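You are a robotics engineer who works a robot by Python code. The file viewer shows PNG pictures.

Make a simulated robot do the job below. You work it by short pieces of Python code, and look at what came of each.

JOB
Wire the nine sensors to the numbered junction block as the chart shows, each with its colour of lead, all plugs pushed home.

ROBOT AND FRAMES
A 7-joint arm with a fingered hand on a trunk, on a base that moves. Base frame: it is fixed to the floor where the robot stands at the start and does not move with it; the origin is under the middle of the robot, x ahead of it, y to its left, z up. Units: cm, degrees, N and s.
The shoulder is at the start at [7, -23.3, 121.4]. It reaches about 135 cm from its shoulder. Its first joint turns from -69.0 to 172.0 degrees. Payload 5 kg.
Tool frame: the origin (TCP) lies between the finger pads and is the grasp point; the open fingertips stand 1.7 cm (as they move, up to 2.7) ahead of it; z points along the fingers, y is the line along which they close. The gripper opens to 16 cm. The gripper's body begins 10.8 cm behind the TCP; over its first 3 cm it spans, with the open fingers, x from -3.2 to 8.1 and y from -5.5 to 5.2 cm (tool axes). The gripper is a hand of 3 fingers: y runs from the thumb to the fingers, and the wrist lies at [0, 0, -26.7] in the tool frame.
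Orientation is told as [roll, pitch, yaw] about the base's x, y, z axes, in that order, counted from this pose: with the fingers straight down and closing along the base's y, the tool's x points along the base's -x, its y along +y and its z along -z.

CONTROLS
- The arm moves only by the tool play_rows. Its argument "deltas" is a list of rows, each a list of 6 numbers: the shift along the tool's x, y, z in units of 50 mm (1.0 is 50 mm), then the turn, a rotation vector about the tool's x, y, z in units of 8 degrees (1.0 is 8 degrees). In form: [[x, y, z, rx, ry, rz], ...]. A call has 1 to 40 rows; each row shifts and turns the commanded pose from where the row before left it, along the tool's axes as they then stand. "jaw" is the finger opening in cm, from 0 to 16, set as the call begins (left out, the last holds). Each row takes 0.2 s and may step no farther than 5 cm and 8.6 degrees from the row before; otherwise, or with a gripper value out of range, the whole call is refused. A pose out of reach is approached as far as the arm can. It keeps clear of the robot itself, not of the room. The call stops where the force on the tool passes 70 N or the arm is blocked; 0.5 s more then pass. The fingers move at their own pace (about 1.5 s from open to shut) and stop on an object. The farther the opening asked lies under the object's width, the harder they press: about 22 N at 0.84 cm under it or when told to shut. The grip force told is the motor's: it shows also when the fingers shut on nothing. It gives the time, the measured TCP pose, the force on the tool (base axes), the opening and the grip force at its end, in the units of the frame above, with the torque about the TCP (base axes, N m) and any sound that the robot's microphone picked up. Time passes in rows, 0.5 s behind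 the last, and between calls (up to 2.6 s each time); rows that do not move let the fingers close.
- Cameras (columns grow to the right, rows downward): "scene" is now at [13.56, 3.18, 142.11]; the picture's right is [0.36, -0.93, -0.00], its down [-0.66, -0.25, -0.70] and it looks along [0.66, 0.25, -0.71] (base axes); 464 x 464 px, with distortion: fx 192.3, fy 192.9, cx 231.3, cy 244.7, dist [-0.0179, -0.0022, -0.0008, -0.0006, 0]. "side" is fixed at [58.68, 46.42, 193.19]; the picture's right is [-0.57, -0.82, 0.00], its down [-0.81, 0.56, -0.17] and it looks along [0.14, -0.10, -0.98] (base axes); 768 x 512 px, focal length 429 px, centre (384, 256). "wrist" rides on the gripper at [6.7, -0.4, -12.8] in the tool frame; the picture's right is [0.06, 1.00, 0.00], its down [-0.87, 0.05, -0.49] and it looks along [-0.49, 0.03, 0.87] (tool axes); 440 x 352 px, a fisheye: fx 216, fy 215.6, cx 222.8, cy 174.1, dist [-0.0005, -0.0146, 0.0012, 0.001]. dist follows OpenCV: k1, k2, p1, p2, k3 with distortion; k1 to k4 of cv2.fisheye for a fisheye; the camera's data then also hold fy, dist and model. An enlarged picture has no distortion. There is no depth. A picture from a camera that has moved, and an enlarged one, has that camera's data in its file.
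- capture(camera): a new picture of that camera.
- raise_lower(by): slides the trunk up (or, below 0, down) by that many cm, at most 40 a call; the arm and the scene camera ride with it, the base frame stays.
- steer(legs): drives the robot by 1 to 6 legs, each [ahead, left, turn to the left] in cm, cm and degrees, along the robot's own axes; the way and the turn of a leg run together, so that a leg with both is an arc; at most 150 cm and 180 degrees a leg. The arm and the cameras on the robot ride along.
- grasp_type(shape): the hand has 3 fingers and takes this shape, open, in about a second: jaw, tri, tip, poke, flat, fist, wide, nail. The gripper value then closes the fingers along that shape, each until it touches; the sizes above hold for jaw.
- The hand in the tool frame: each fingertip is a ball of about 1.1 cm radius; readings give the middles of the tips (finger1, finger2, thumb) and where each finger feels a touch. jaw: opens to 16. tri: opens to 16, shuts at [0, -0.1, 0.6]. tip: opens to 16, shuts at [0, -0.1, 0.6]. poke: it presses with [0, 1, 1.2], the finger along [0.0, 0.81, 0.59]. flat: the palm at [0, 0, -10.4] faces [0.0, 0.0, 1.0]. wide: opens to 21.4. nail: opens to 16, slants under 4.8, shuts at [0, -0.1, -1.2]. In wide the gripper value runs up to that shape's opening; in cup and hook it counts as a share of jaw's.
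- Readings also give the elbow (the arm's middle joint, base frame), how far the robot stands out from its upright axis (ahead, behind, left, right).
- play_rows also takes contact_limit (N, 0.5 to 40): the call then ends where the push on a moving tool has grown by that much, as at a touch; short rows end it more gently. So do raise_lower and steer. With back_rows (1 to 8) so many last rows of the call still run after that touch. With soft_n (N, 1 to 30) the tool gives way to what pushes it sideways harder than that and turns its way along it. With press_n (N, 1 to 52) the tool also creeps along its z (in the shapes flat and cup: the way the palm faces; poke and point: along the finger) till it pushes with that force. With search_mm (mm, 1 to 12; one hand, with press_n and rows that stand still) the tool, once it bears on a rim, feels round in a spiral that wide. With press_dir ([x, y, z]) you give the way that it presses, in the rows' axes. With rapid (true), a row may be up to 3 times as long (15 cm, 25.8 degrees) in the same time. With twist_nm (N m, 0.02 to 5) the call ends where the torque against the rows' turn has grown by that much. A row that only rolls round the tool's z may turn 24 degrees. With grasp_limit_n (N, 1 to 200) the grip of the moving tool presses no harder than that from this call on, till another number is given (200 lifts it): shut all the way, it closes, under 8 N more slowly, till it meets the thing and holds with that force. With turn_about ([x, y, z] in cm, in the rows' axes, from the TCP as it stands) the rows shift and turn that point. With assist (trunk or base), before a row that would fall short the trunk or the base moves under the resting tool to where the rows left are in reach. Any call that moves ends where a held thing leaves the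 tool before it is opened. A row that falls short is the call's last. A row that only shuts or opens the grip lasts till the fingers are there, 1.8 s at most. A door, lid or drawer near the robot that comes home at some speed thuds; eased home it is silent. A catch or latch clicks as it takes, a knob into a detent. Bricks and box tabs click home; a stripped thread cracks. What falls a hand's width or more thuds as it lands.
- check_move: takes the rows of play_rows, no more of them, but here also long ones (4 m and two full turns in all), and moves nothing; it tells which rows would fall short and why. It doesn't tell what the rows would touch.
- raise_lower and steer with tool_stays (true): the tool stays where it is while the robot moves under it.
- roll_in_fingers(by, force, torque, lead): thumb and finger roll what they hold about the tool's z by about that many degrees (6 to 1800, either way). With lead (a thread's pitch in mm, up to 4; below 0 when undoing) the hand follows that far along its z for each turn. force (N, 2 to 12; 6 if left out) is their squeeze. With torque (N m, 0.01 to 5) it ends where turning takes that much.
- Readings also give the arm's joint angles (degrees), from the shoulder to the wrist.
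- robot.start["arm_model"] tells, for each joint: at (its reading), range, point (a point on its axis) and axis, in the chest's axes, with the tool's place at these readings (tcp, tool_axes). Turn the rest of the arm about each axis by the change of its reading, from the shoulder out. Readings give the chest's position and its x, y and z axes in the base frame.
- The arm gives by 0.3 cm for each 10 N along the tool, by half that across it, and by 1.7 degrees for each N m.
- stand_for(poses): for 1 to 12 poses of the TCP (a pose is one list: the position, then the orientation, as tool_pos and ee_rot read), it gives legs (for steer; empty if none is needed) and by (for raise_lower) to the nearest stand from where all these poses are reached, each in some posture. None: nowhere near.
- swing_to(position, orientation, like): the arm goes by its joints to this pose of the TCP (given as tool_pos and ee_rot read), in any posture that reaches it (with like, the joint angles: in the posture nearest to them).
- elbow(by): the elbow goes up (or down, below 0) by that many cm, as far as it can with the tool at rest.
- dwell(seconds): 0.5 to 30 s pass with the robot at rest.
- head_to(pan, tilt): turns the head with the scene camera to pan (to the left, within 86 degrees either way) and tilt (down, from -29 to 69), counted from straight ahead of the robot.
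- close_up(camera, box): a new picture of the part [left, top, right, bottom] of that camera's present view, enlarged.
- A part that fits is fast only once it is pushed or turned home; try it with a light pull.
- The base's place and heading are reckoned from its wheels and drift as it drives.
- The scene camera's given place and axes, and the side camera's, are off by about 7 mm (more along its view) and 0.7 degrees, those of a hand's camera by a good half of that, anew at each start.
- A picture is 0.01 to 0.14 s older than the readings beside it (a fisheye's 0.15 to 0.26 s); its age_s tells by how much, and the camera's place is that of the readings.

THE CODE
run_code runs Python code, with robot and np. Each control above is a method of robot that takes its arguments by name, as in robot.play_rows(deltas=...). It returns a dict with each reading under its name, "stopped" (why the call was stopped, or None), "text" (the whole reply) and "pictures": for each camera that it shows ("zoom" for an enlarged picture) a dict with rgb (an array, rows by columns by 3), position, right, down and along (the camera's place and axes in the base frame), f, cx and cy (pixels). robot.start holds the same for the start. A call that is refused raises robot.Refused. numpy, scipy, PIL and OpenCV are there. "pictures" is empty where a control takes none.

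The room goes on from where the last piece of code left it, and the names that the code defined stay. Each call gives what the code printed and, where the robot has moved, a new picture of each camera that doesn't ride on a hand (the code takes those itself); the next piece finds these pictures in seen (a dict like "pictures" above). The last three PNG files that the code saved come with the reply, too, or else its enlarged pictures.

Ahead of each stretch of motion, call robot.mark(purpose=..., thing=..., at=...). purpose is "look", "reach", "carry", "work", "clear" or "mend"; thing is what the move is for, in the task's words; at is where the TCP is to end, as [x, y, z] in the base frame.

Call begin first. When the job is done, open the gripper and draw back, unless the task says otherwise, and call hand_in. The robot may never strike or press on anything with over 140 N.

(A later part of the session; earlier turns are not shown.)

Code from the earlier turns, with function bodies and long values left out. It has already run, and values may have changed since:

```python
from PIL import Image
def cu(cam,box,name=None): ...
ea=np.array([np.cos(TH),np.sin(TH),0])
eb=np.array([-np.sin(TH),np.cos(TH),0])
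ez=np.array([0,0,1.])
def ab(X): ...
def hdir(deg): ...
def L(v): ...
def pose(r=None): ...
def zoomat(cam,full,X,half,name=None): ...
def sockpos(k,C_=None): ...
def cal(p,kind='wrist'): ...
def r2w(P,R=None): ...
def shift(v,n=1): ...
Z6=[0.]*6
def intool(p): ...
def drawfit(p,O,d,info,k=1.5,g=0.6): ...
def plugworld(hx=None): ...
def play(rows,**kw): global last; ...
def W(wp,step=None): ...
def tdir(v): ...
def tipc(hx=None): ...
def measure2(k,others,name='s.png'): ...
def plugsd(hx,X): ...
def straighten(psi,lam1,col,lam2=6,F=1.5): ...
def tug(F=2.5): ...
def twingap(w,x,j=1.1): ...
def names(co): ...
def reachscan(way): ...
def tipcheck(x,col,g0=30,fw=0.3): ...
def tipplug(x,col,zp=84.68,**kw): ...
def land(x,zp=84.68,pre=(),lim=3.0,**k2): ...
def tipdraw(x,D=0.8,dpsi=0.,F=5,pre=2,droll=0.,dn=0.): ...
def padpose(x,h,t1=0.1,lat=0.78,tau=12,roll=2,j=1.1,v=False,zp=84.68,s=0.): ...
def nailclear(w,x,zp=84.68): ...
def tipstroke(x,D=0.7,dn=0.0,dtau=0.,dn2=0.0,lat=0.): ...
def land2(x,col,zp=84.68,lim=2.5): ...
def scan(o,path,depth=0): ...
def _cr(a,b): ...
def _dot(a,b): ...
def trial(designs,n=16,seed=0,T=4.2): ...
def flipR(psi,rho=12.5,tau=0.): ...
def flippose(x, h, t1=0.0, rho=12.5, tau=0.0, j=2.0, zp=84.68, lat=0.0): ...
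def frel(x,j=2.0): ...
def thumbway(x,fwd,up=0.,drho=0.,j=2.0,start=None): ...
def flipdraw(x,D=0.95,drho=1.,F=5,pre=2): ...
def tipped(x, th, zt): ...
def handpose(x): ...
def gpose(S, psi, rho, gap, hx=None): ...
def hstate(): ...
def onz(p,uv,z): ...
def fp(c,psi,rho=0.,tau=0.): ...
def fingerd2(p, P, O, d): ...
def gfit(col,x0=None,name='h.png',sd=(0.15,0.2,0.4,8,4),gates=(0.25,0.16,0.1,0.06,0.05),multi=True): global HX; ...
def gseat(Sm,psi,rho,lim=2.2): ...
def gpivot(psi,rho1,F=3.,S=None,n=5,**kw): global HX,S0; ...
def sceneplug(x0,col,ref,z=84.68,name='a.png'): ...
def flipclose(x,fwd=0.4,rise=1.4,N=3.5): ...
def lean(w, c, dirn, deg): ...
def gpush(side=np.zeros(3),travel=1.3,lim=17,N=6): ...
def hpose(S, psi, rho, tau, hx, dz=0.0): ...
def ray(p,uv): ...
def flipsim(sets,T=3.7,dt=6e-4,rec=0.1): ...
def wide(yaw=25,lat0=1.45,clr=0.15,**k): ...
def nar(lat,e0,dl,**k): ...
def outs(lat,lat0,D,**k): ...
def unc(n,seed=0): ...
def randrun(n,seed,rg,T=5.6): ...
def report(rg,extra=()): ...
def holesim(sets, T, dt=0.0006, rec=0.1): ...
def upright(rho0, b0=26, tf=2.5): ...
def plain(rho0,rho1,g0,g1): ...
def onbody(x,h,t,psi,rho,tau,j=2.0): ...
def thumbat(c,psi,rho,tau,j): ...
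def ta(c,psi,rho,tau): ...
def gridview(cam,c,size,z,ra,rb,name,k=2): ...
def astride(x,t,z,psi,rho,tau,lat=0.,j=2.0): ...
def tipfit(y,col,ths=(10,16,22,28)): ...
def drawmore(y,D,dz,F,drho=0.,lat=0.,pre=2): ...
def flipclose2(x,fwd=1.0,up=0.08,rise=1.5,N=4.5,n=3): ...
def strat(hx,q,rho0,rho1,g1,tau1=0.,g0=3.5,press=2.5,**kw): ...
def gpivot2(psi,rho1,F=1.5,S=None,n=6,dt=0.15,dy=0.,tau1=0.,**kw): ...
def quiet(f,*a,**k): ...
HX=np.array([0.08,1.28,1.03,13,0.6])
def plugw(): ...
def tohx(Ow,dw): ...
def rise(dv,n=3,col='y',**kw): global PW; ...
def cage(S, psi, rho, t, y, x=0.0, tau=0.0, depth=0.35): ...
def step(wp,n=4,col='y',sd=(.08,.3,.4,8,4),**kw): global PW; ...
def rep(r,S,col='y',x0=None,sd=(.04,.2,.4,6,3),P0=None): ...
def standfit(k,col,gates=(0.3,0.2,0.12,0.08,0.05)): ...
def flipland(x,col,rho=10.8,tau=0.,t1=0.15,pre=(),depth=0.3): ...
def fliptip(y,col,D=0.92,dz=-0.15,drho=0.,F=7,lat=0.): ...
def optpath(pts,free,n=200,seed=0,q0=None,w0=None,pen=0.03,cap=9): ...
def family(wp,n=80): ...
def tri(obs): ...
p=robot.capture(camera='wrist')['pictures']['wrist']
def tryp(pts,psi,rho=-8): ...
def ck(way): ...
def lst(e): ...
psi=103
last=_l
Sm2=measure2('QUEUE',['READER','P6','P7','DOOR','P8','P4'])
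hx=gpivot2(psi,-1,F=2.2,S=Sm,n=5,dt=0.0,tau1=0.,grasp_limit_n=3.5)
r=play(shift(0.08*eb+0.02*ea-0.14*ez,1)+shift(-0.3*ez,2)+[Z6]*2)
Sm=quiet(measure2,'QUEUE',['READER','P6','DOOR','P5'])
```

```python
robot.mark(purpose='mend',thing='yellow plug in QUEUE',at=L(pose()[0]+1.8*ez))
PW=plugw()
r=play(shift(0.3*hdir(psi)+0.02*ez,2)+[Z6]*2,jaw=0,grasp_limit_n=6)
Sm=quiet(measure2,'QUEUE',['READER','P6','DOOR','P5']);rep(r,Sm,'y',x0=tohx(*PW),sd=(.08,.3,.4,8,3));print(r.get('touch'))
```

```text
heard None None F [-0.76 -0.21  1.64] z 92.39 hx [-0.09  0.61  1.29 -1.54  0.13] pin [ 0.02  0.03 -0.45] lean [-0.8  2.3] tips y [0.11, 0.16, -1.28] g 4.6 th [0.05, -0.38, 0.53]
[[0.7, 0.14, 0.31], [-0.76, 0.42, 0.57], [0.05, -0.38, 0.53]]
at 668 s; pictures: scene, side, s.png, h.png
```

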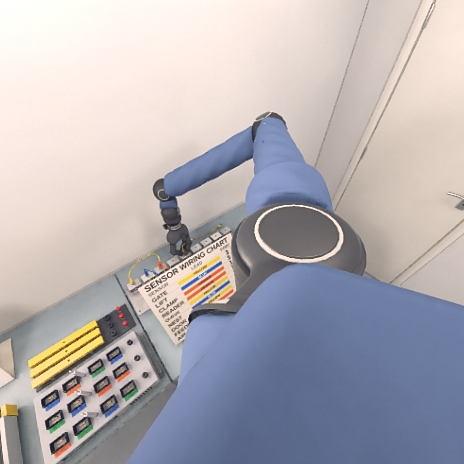

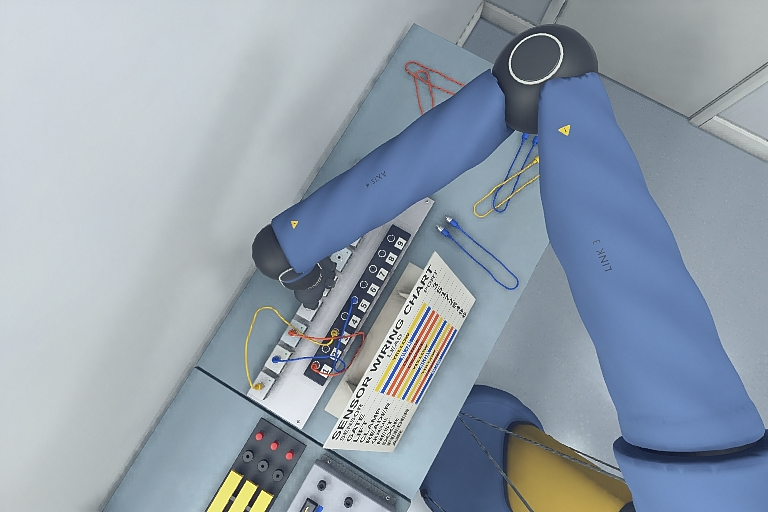

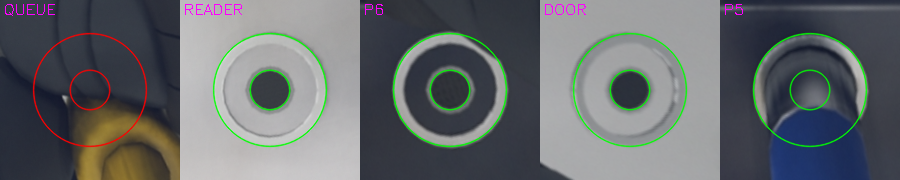

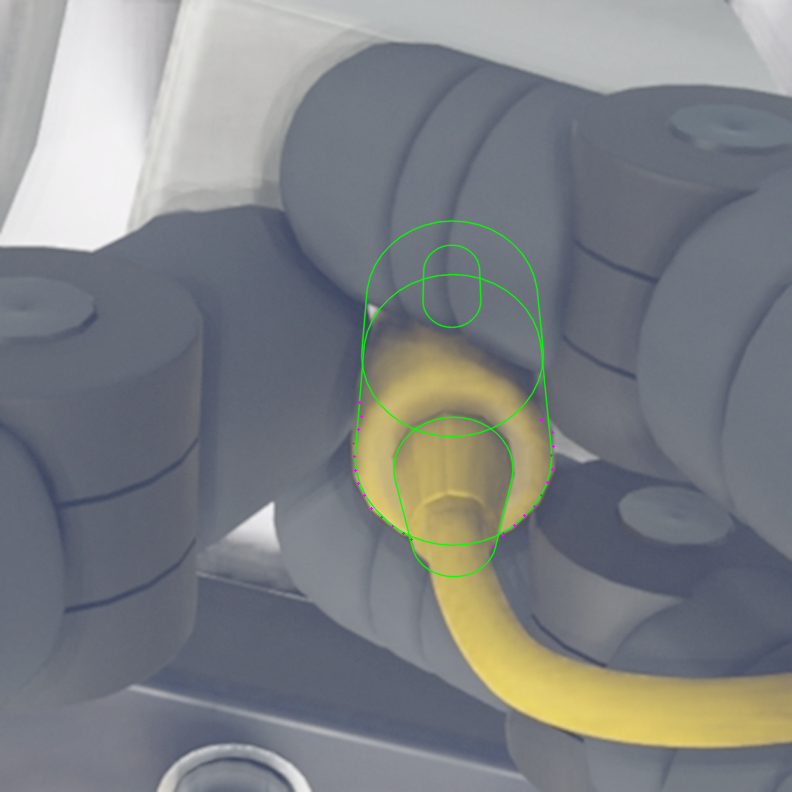

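```python
PW=plugw()
r=play(shift(0.16*hdir(psi)-0.03*ea,1)+[Z6]*3,jaw=0,grasp_limit_n=14)
Sm=quiet(measure2,'QUEUE',['READER','P6','DOOR','P5']);rep(r,Sm,'y',x0=tohx(*PW),sd=(.08,.3,.4,8,3));print(r.get('touch'))
```

```text
heard None None F [-0.1  -0.44  0.44] z 92.20 hx [-0.06  0.71  1.14 -2.91  0.07] pin [-0.01  0.03 -0.39] lean [-1.   3.6] tips y [-0.01, 0.07, -1.09] g 10.3 th [0.13, -0.3, 0.44]
[None, [-0.76, 0.26, 0.35], [0.13, -0.3, 0.44]]
at 672 s; pictures: scene, side, s.png, h.png
```

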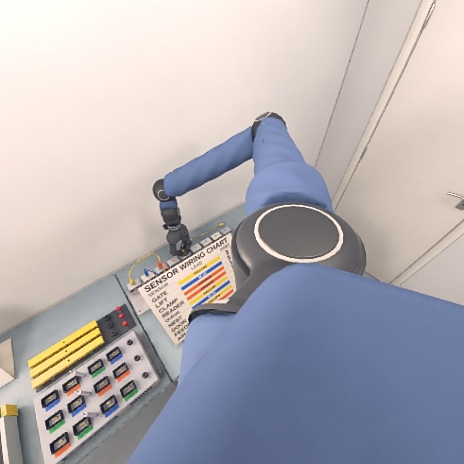

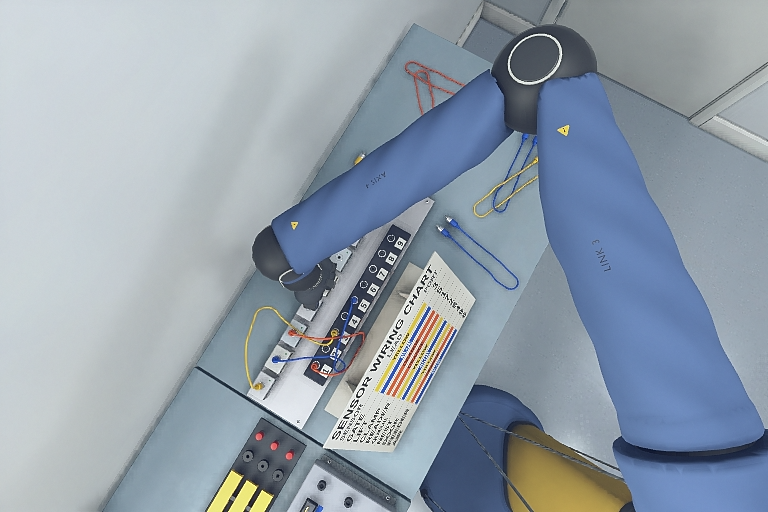

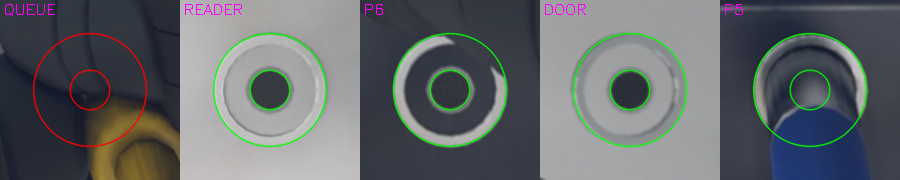

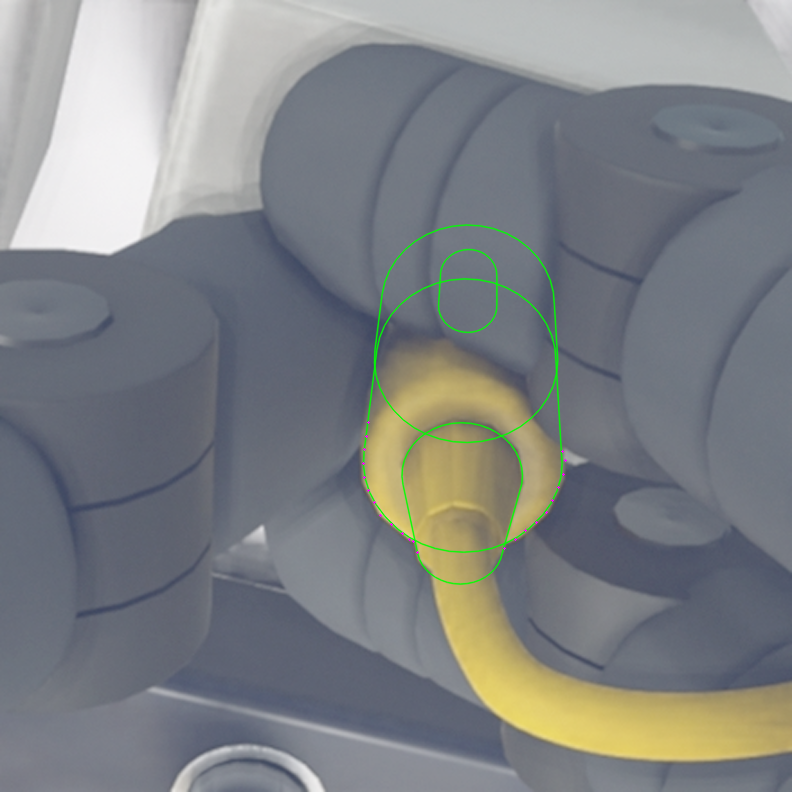

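```python
PW=plugw()
r=play(shift(0.1*hdir(psi)-0.05*hdir(psi-90)+0.05*ez,1)+shift(0.03*hdir(psi)+0.55*ez,2)+[Z6]*2)
Sm=quiet(measure2,'QUEUE',['READER','P6','DOOR','P5']);print(tohx(*PW));rep(r,Sm,'y',x0=(tohx(*PW)+HX)/2,sd=(.08,.3,.5,8,3));print(r.get('touch'))
```

```text
[ 0.15  0.9   1.74 -2.91  0.07]
heard None None F [ 0.29  0.29 -1.02] z 92.79 hx [  0.01   1.23   1.73 -13.38   0.56] pin [ 0.16 -0.79 -0.31] lean [-3.8 13.5] tips y [0.14, 0.07, -0.87] g 14.9 th None
None
at 677 s; pictures: scene, side, s.png, h.png
```

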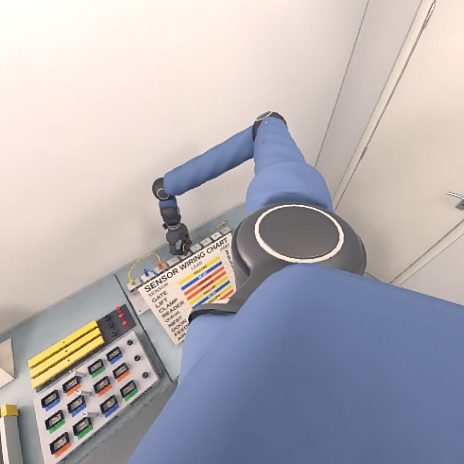

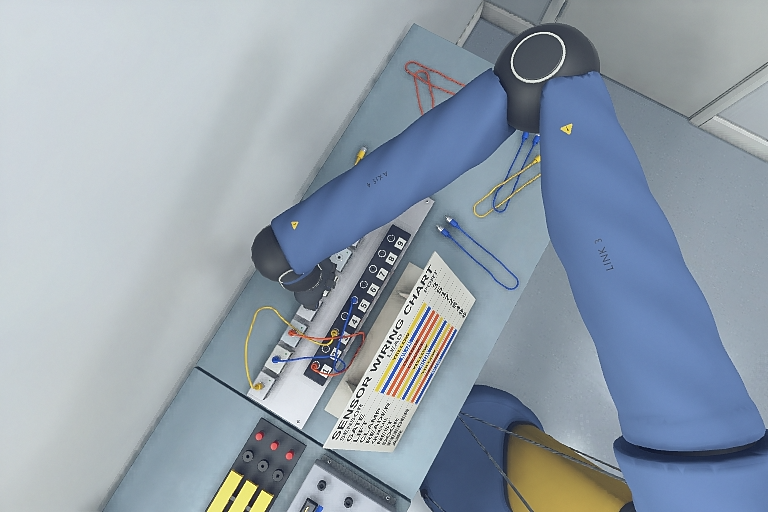

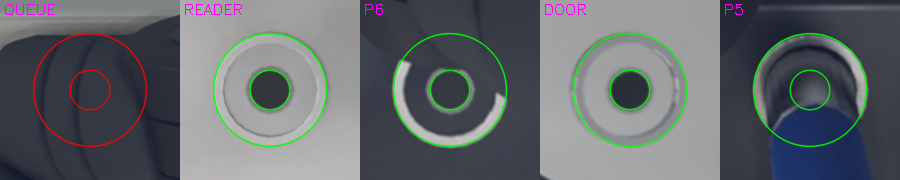

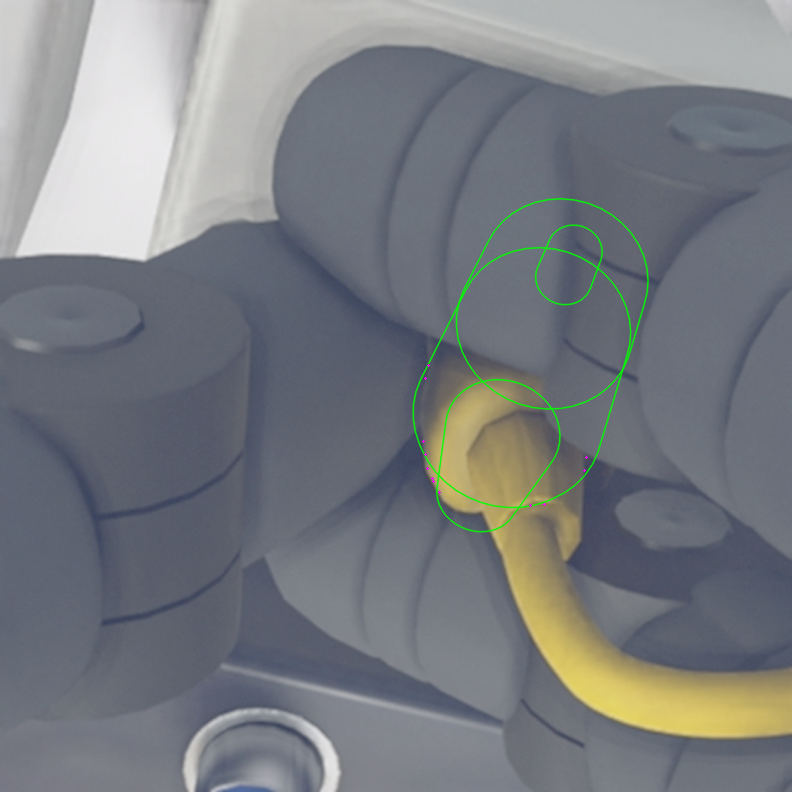

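```python
for x0 in ([0.05,1.05,1.75,6,0],[0.05,1.2,1.75,10,0],[0.0,1.1,1.7,8,3]):
    x=gfit0('y',x0=x0,sd=(.12,.2,.2,5,4),multi=False);P,R=r2w(*pose());print(ab(P+R@tipc()-Sm)-[0,0,0.3],np.degrees(ab(plugworld()[1])[:2]))
p=cu('wrist',[205,140,290,225]);Image.fromarray(np.clip(255*(p['rgb']/255.)**0.6,0,255).astype(np.uint8)).resize((880,880),Image.LANCZOS).save('a.png')
Image.fromarray(robot.capture(camera='wrist')['pictures']['wrist']['rgb']).resize((880,704),Image.LANCZOS).save('c.png')
```

```text
Traceback (most recent call last):
  File "code389", line 2, in <module>
    x=gfit0('y',x0=x0,sd=(.12,.2,.2,5,4),multi=False);P,R=r2w(*pose());print(ab(P+R@tipc()-Sm)-[0,0,0.3],np.degrees(ab(plugworld()[1])[:2]))
ValueError: max() iterable argument is empty
at 679 s; pictures: 1626_zoom.png
```

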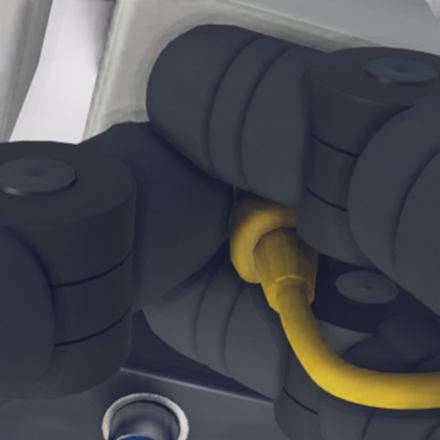

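```python
p=intool(cu('wrist',[215,150,265,200]));print(p['rgb'].shape)
ims=[]
P,R=r2w(*pose())
for la,lb in ((0,0),(0,-6)):
    d=ez+np.tan(np.radians(la))*ea+np.tan(np.radians(lb))*eb;d/=np.linalg.norm(d);Ow=Sm-0.1*ez+0.6*d;hx=tohx(Ow,d);print(hx)
    ims.append(drawfit(p,*handpose(hx),dict(P=np.zeros((0,2)),eq=np.ones(0,bool)),k=1.6,g=0.55))
Image.fromarray(np.hstack(ims)).save('a.png')
```

```text
(440, 440, 3)
[ 0.05  1.    1.74  0.8  -0.1 ]
[-0.    1.24  1.76  6.65  1.24]
at 679 s; pictures: a.png
```

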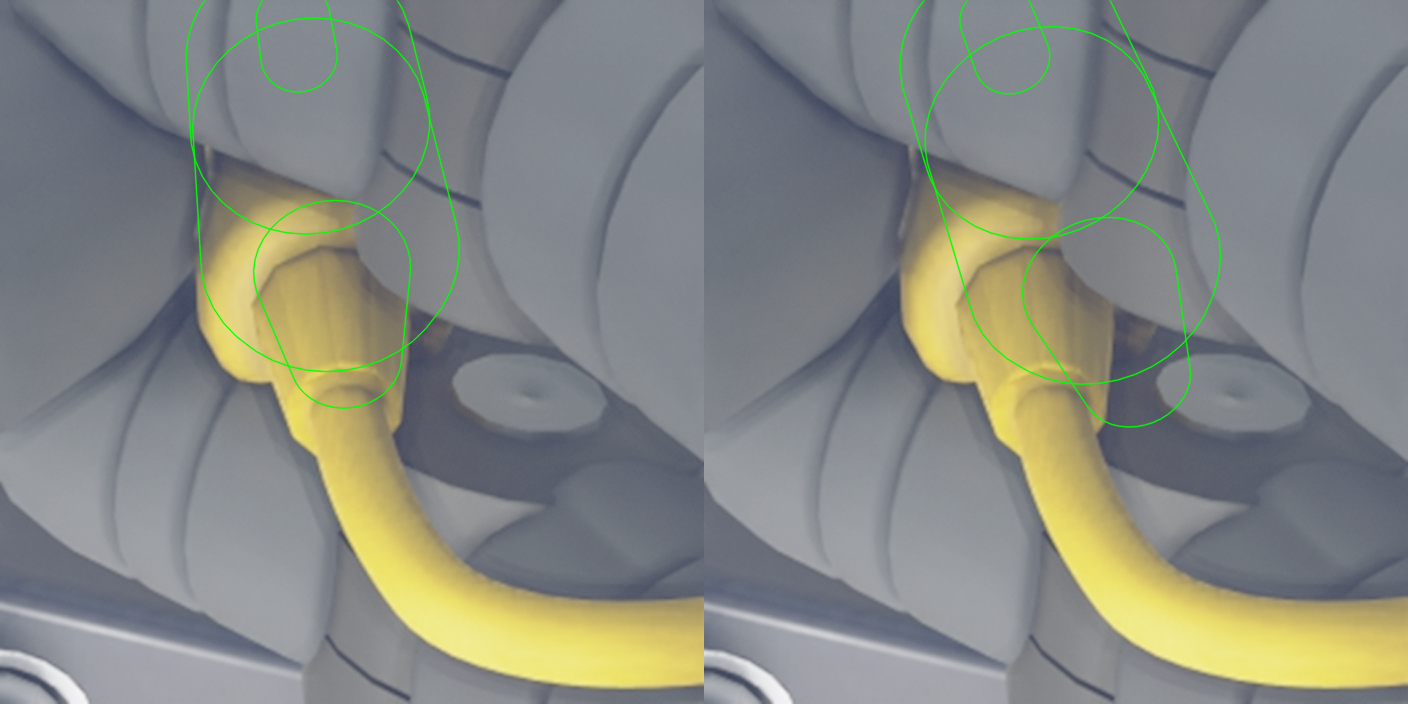

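```python
P,R=r2w(*pose());xt=R[:,0]
r=play(shift(-0.15*xt+0.05*hdir(psi)+0.4*ez,1)+shift(-0.13*xt+1.2*ez,2));print(r['stopped'],r.get('touch'))
r=play([Z6]*4,jaw=0.6);print(r['stopped'],r.get('touch'),r['fingertips'],ab(np.array(r['mean force'])))
Sm=quiet(measure2,'QUEUE',['READER','P6','DOOR','P5'])
d=ez-0.1*xt;d/=np.linalg.norm(d);h0=tohx(Sm-0.1*ez+0.6*d,d);print(h0)
try: gfit0('y',x0=h0,sd=(.15,.25,.2,6,5));print(hstate(),ab(Sm))
except Exception as e: print(e);cu('wrist',[183,123,268,208],'h.png')
```

```text
None None
None [[0.54, 1.66, 1.04], [-0.68, 1.68, 1.21], None] [[1.48, 1.41, 0.53], [-1.44, 1.46, 0.64], [0.02, -1.49, 0.47]] [-0.09  0.71  0.84]
[-0.04  0.93  3.47  0.81  5.61]
gfit [ -0.01   0.99   3.49 -11.18   3.24] pin end [0.22 1.79 4.61] n 18 q 11 rms 0.024 sd [0.1  0.05 0.15 3.15 4.23] t of pads [3.4  3.45 4.1 ] gaps [-0.06 -0.11  0.65]
pin tip [91.08 14.48 89.69] psi 102.8 rho -0.8 tau -0.1 lean [-5.89 10.84] [91.01 15.4  90.03]
at 681 s; pictures: scene, side, s.png, h.png
```

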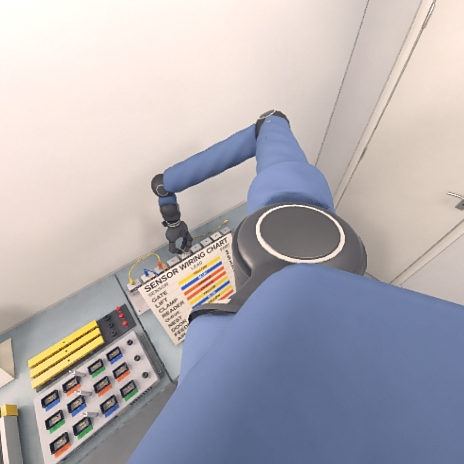

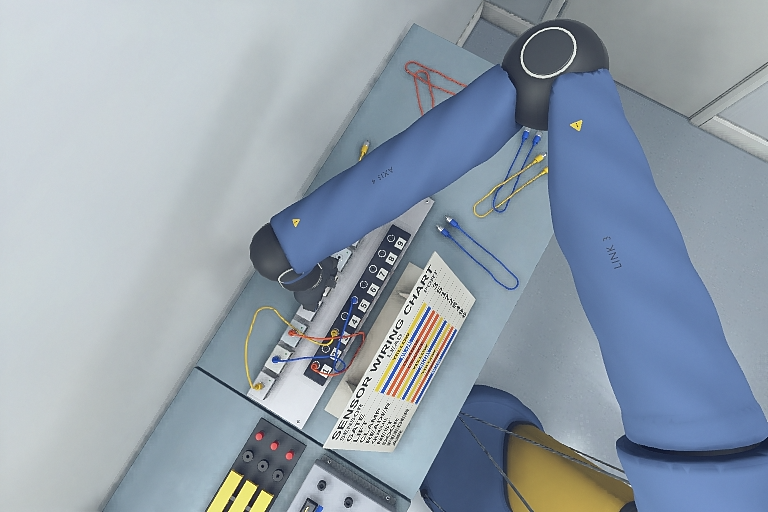

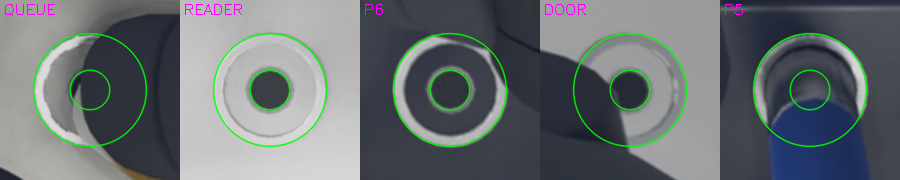

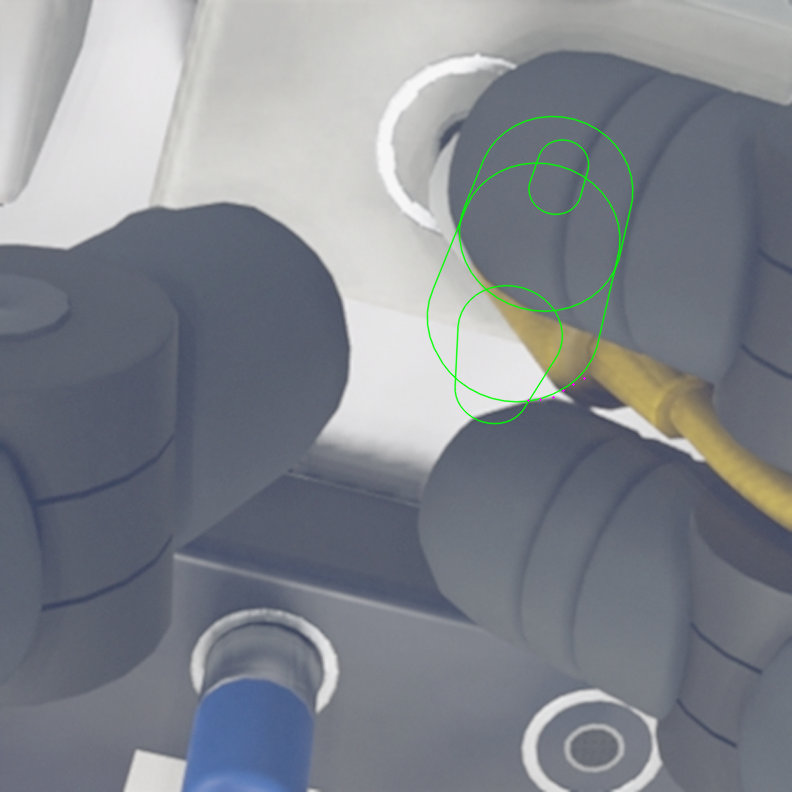

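```python
res=[]
for th in (18,24,30):
    d=ez*np.cos(np.radians(th))-hdir(psi)*np.sin(np.radians(th));h0=tohx(Sm-0.02*ez+0.6*d,d);print(th,h0)
    try:
        gfit0('y',x0=h0,sd=(.15,.3,.25,6,5),name='h%d.png'%th);P,R=r2w(*pose());print('  pin',ab(P+R@tipc()-Sm)-[0,0,0.3],np.degrees(ab(plugworld()[1])[:2]));res.append(HX.copy())
    except Exception as e: print(e)
```

```text
18 [ 0.37  2.23  3.6  18.8  -0.15]
gfit [ 0.21  2.02  3.46 15.38  3.93] pin end [0.49 0.94 4.51] n 47 q 34 rms 0.019 sd [0.1  0.08 0.19 3.44 3.42] t of pads [3.28 3.39 2.67] gaps [-0.21  0.13  1.66]
  pin [ 0.14 -0.04 -0.25] [ -0.73 -14.93]
24 [ 0.37  2.71  3.78 24.8  -0.16]
gfit [ 0.14  2.82  3.52 26.79 -6.91] pin end [-0.35  0.98  4.25] n 38 q 16 rms 0.034 sd [0.08 0.15 0.22 3.91 2.65] t of pads [3.11 2.69 1.69] gaps [0.29 0.3  2.15]
  pin [-0.67 -0.26  0.  ] [ 12.17 -22.79]
30 [ 0.37  3.24  4.03 30.8  -0.17]
max() iterable argument is empty
at 681 s; pictures: h18.png, h24.png
```

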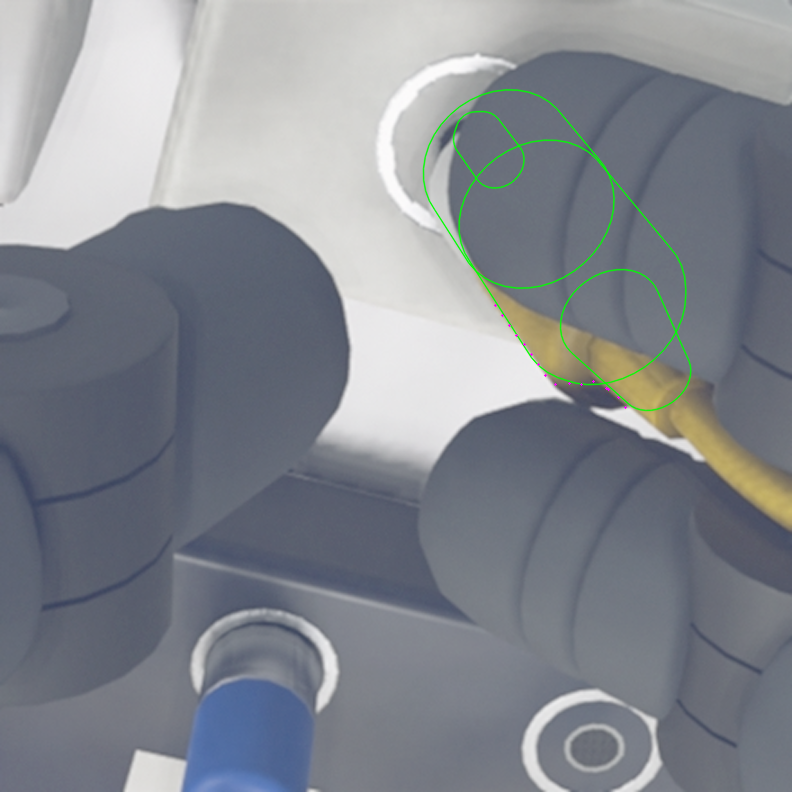

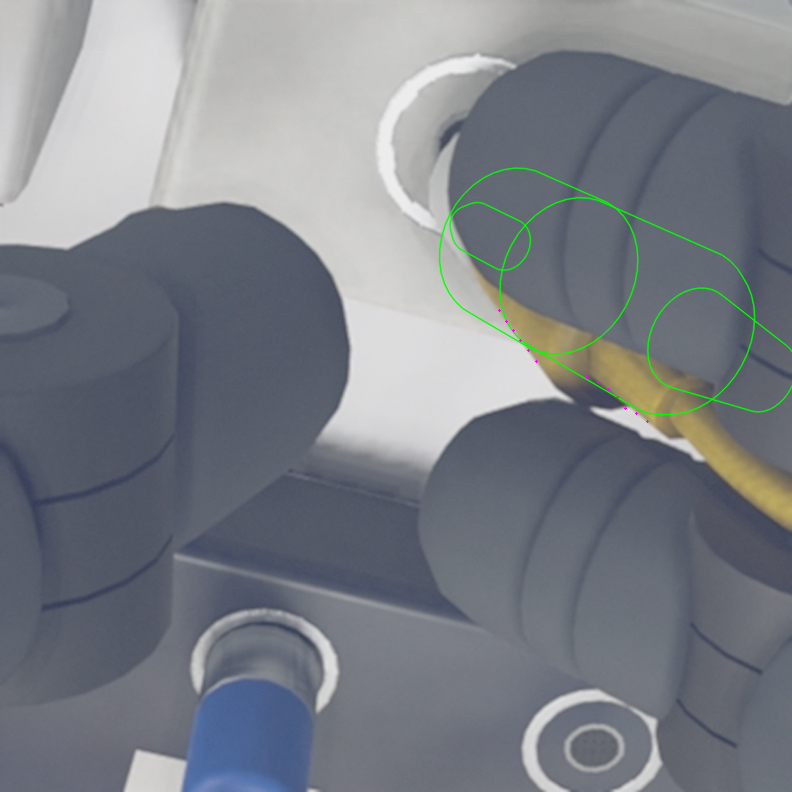

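```python
P,R=r2w(*pose());xt=R[:,0]
c=P+R@np.array([-0.07,1.85,1.1]);print('shoulder - socket',ab(c-Sm));v=Sm-c;v[2]=0.0
r=play(shift(v,4)+[Z6]*2);print(r['stopped'],r.get('touch'),r['fingertips'],ab(np.array(r['mean force'])))
Sm=quiet(measure2,'QUEUE',['READER','P6','DOOR','P5'])
h0=tohx(Sm+0.55*ez,ez);print(h0)
try: gfit0('y',x0=h0,sd=(.15,.25,.2,6,5));print(hstate(),ab(Sm))
except Exception as e: print(e);cu('wrist',[183,123,268,208],'h.png')
```

```text
shoulder - socket [-0.22 -1.    3.47]
None None [[1.48, 1.41, 0.53], [-1.54, 1.47, 0.7], [0.02, -1.49, 0.47]] [-0.09 -0.06  0.08]
[-0.08  1.99  3.35  0.8  -0.1 ]
gfit [0.01 1.96 3.43 0.92 0.95] pin end [0.08 1.89 4.63] n 17 q 14 rms 0.014 sd [0.1  0.05 0.17 3.19 4.1 ] t of pads [3.47 3.35 3.51] gaps [-0.04  0.01  1.69]
pin tip [90.99 15.44 89.56] psi 102.9 rho -0.8 tau -0.1 lean [-1.   -0.35] [90.84 15.36 89.99]
at 683 s; pictures: scene, side, s.png, h.png
```

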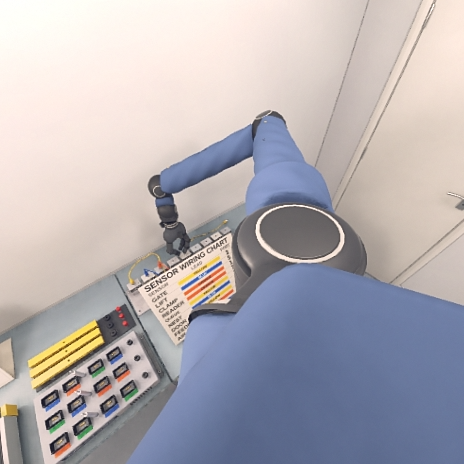

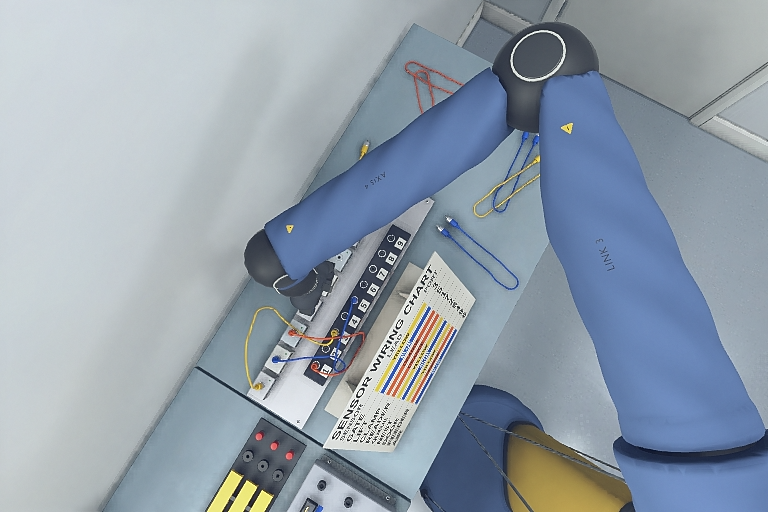

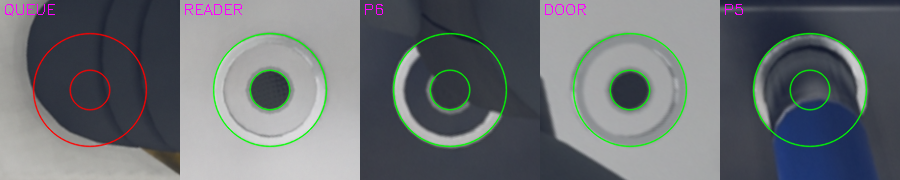

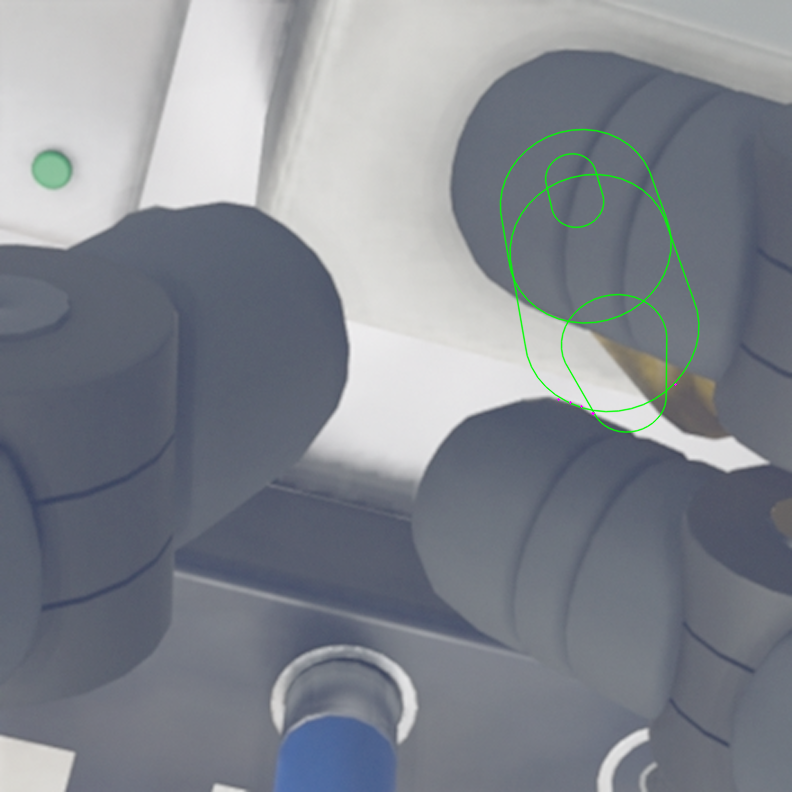

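```python
pc0=robot.capture(camera='scene')['pictures']['scene'];pc=cal(zoomat('scene',cal(pc0,'scene') if False else pc0,sockpos('QUEUE')+2*ez,14),'scene')
im=Image.fromarray(pc['rgb']).resize((928,928),Image.LANCZOS);im.save('a.png')
p=intool(cu('wrist',[210,125,310,225]));ims=[]
for th,la in ((18,0),(24,0)):
    d=ez*np.cos(np.radians(th))-hdir(psi)*np.sin(np.radians(th));h0=tohx(Sm+0.0*ez+0.6*d,d)
    ims.append(drawfit(p,*handpose(h0),dict(P=np.zeros((0,2)),eq=np.ones(0,bool)),k=1.7,g=0.5))
Image.fromarray(np.hstack(ims)).save('b.png')
```

```text
at 683 s; pictures: a.png, b.png
```

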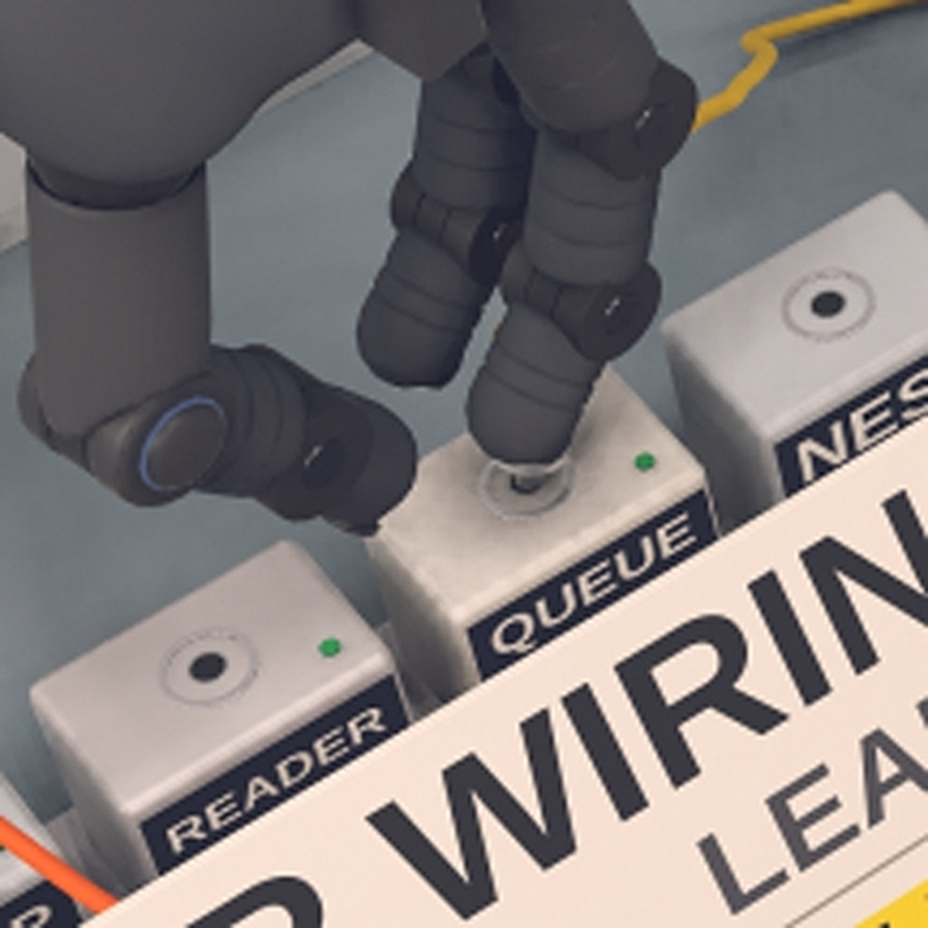

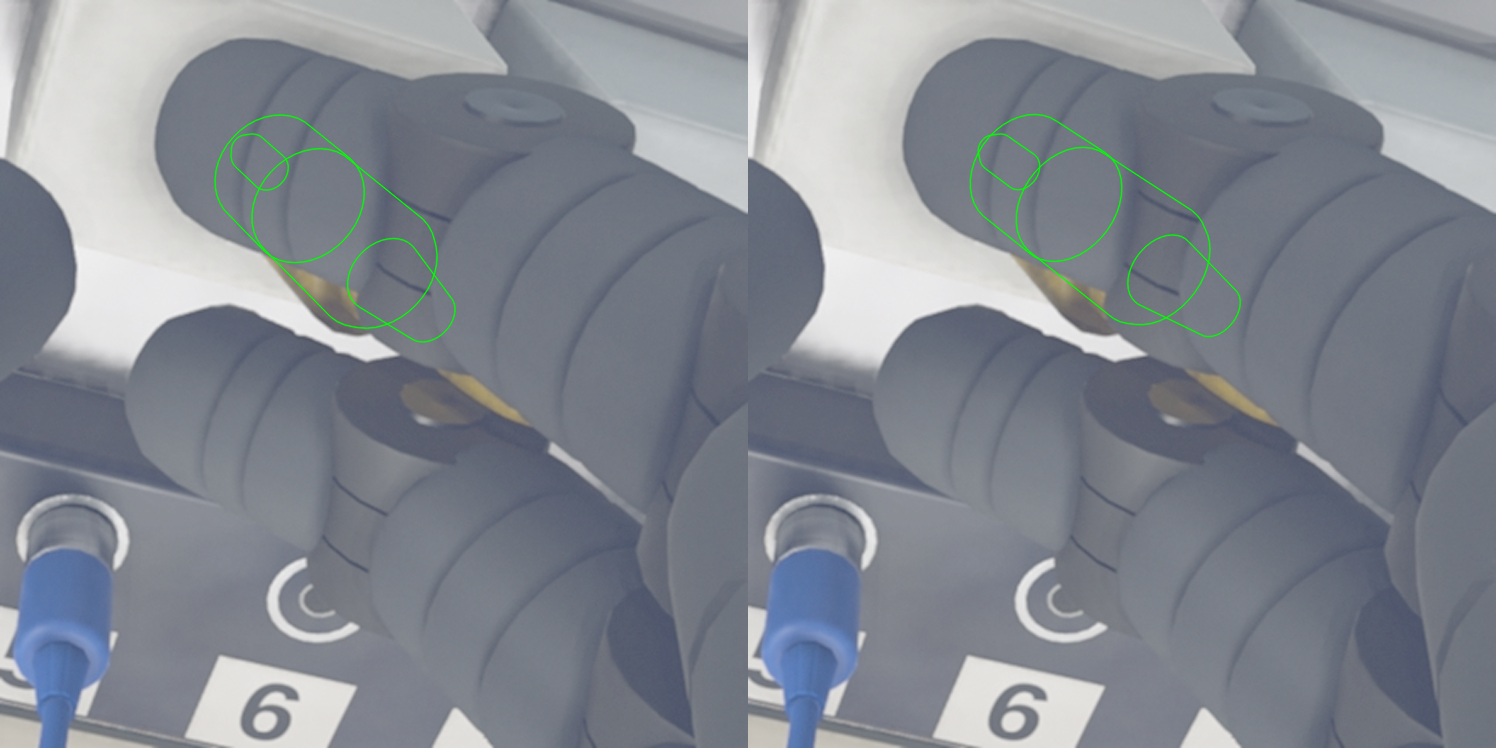

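```python
P,R=r2w(*pose());xt=R[:,0];f=hdir(psi)
r=play(shift(0.45*ez-0.15*f-0.17*xt,1)+shift(-1.6*f,2)+[Z6]*2);print(r['stopped'],r.get('touch'),r['fingertips'],ab(np.array(r['mean force'])))
Sm=quiet(measure2,'QUEUE',['READER','P6','DOOR','P5'])
d=ez*np.cos(0.29)-f*np.sin(0.29)-0.04*xt;d/=np.linalg.norm(d);h0=tohx(Sm+0.6*d,d);print(h0)
try: gfit0('y',x0=h0,sd=(.15,.25,.2,6,5));print(hstate(),ab(Sm))
except Exception as e: print(e);cu('wrist',[183,123,268,208],'h.png')
```

```text
None None [[1.48, 1.41, 0.53], [-1.54, 1.47, 0.7], [0.02, -1.49, 0.47]] [ 0.36  0.2  -0.11]
[-0.07  1.62  3.92 17.42  2.17]
gfit [ 0.01  1.61  3.95 15.55 -0.23] pin end [-0.01  0.38  4.99] n 85 q 79 rms 0.008 sd [0.08 0.07 0.15 1.08 1.09] t of pads [3.98 3.82 3.25] gaps [-0.12 -0.06  1.26]
pin tip [90.85 15.09 89.53] psi 102.9 rho -0.8 tau -0.1 lean [  3.4  -14.19] [90.94 15.22 89.9 ]
at 684 s; pictures: scene, side, s.png, h.png
```

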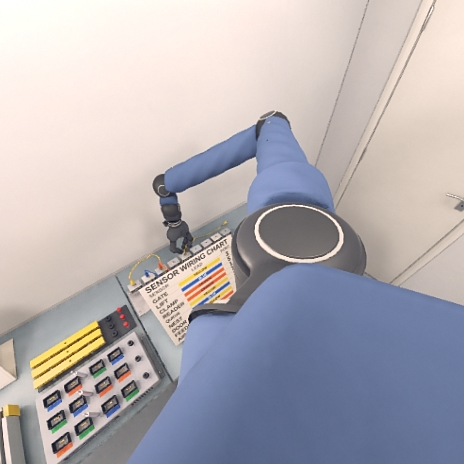

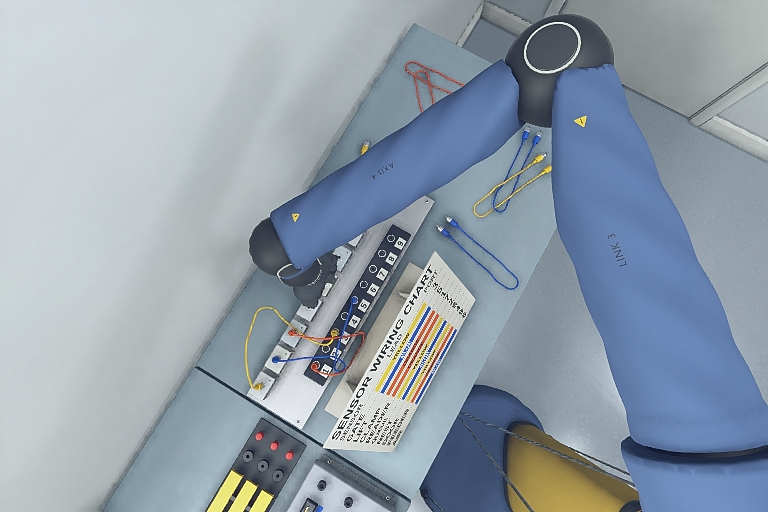

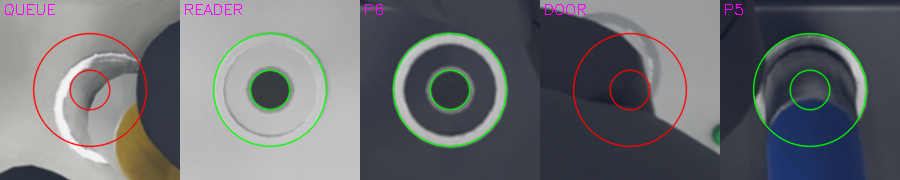

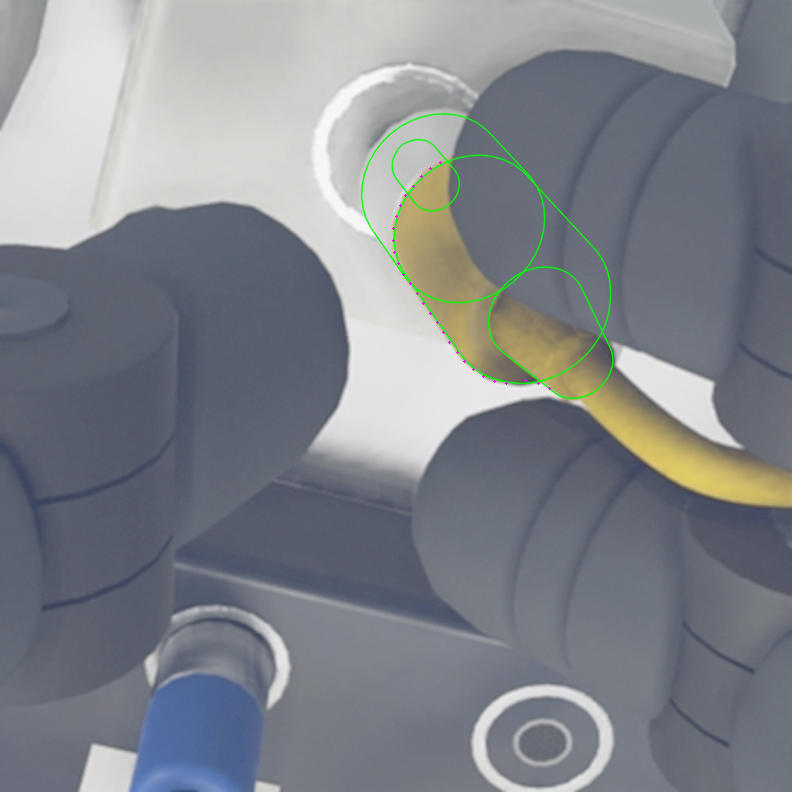

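```python
robot.mark(purpose='work',thing='yellow plug into QUEUE',at=L(pose()[0]-2.3*ez))
PW=plugw()
r=play(shift(-0.5*ez+0.03*xt,1)+shift(-1.2*ez+0.08*f,6),contact_limit=4);print(r['stopped'],r.get('touch'))
Sm=quiet(measure2,'QUEUE',['READER','P6','DOOR','P5']);h0=tohx(*PW);print(h0);rep(r,Sm,'y',x0=h0,sd=(.08,.3,.4,8,3))
```

```text
stopped in row 3: the force on the tool changed by as much as was asked; the commanded pose now lies on the row's line, as far along as the tool got [[0.67, 1.35, 1.2], [-0.72, 1.14, 1.25], None]
[-0.01  1.47  3.83 15.65 -0.23]
heard None stopped in row 3: the force on the tool changed by F [ 0.37 -0.39  2.8 ] z 94.69 hx [-0.04  1.48  3.91 12.96 -2.27] pin [-0.21 -0.53 -0.28] lean [  4.8 -11.2] tips y [1.41, 1.32, -1.49] g 0.1 th None
at 685 s; pictures: scene, side, s.png, h.png
```

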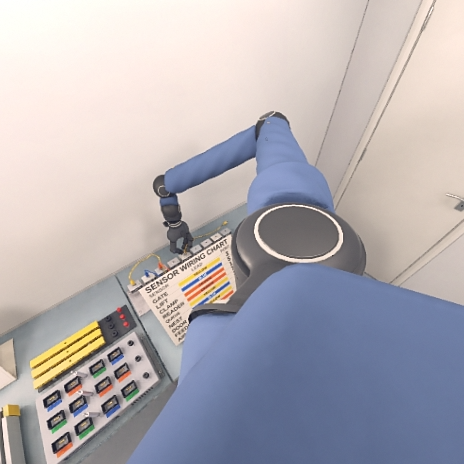

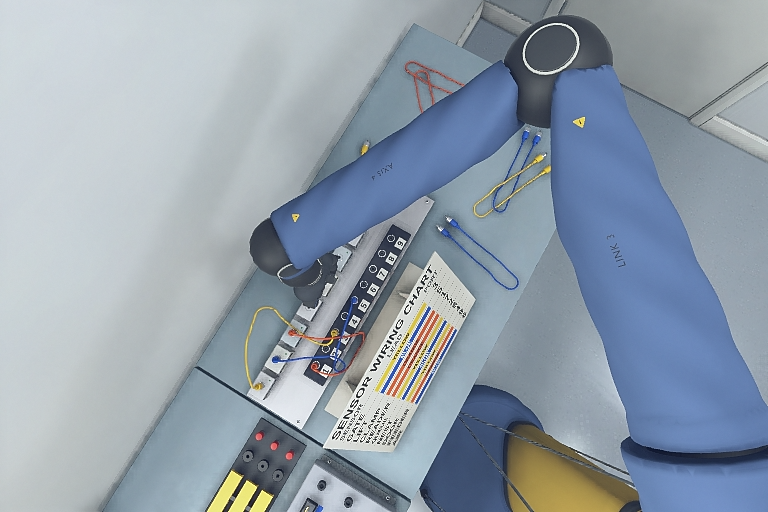

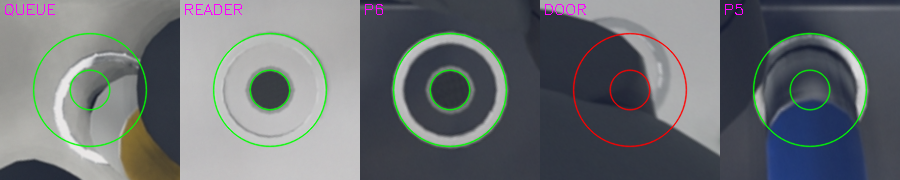

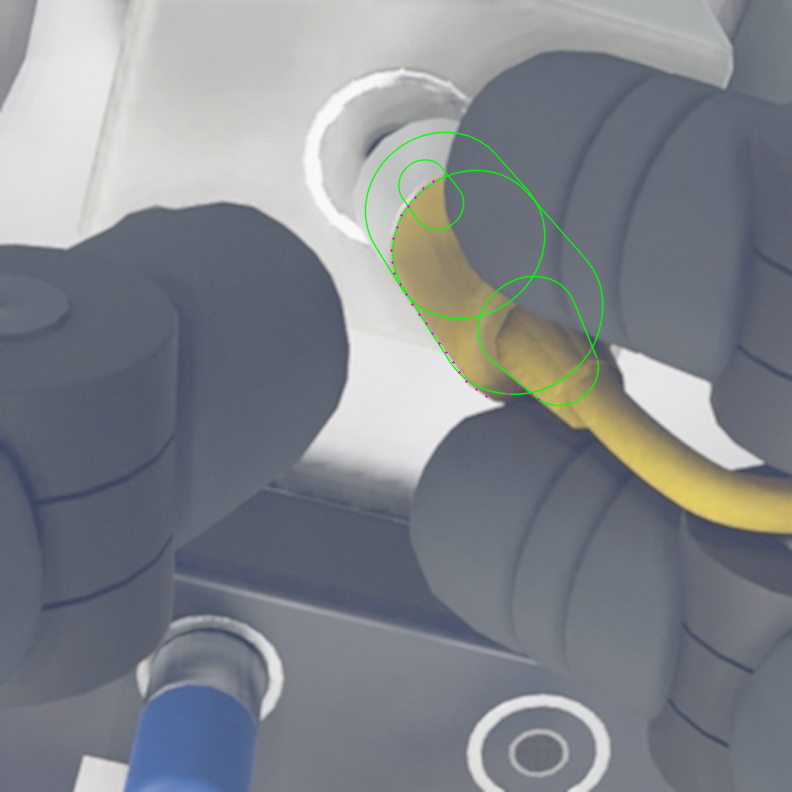

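```python
def topc(r=None):
    r=r or last;t=r.get('touch');P,R=r2w(*pose());return P+R@((np.array(t[0])+np.array(t[1]))/2)
c=topc();print('contact - socket',ab(c-Sm));v=Sm-c;v[2]=0.0
r=play([Z6]+shift(v,5)+[Z6],press_n=4,press_dir=tdir(-ez));print(r['stopped'],r.get('touch'),r['fingertips'],ab(np.array(r['ft_force'])))
Sm=quiet(measure2,'QUEUE',['READER','P6','DOOR','P5']);h0=tohx(Sm+0.55*ez,ez);print(h0);rep(r,Sm,'y',x0=h0,sd=(.1,.25,.15,5,4))
if r.get('touch') and r['touch'][0] and r['touch'][1]: print('contact - socket',ab(topc()-Sm))
```

```text
contact - socket [ 0.14 -1.19  3.8 ]
None [[0.66, 1.28, 1.21], [-0.71, 1.3, 1.17], None] [[1.52, 1.26, 0.64], [-1.44, 1.25, 0.75], [0.02, -1.49, 0.47]] [-0.48 -0.33  4.2 ]
[-0.1   1.46  3.5   0.9  -0.1 ]
heard None None F [-0.48 -0.33  4.2 ] z 94.60 hx [-0.05  1.45  3.55  1.07  0.43] pin [ 0.08  0.04 -0.4 ] lean [-0.5 -0.3] tips y [1.26, 1.25, -1.49] g 0.0 th None
contact - socket [0.04 0.17 3.46]
at 687 s; pictures: scene, side, s.png, h.png
```

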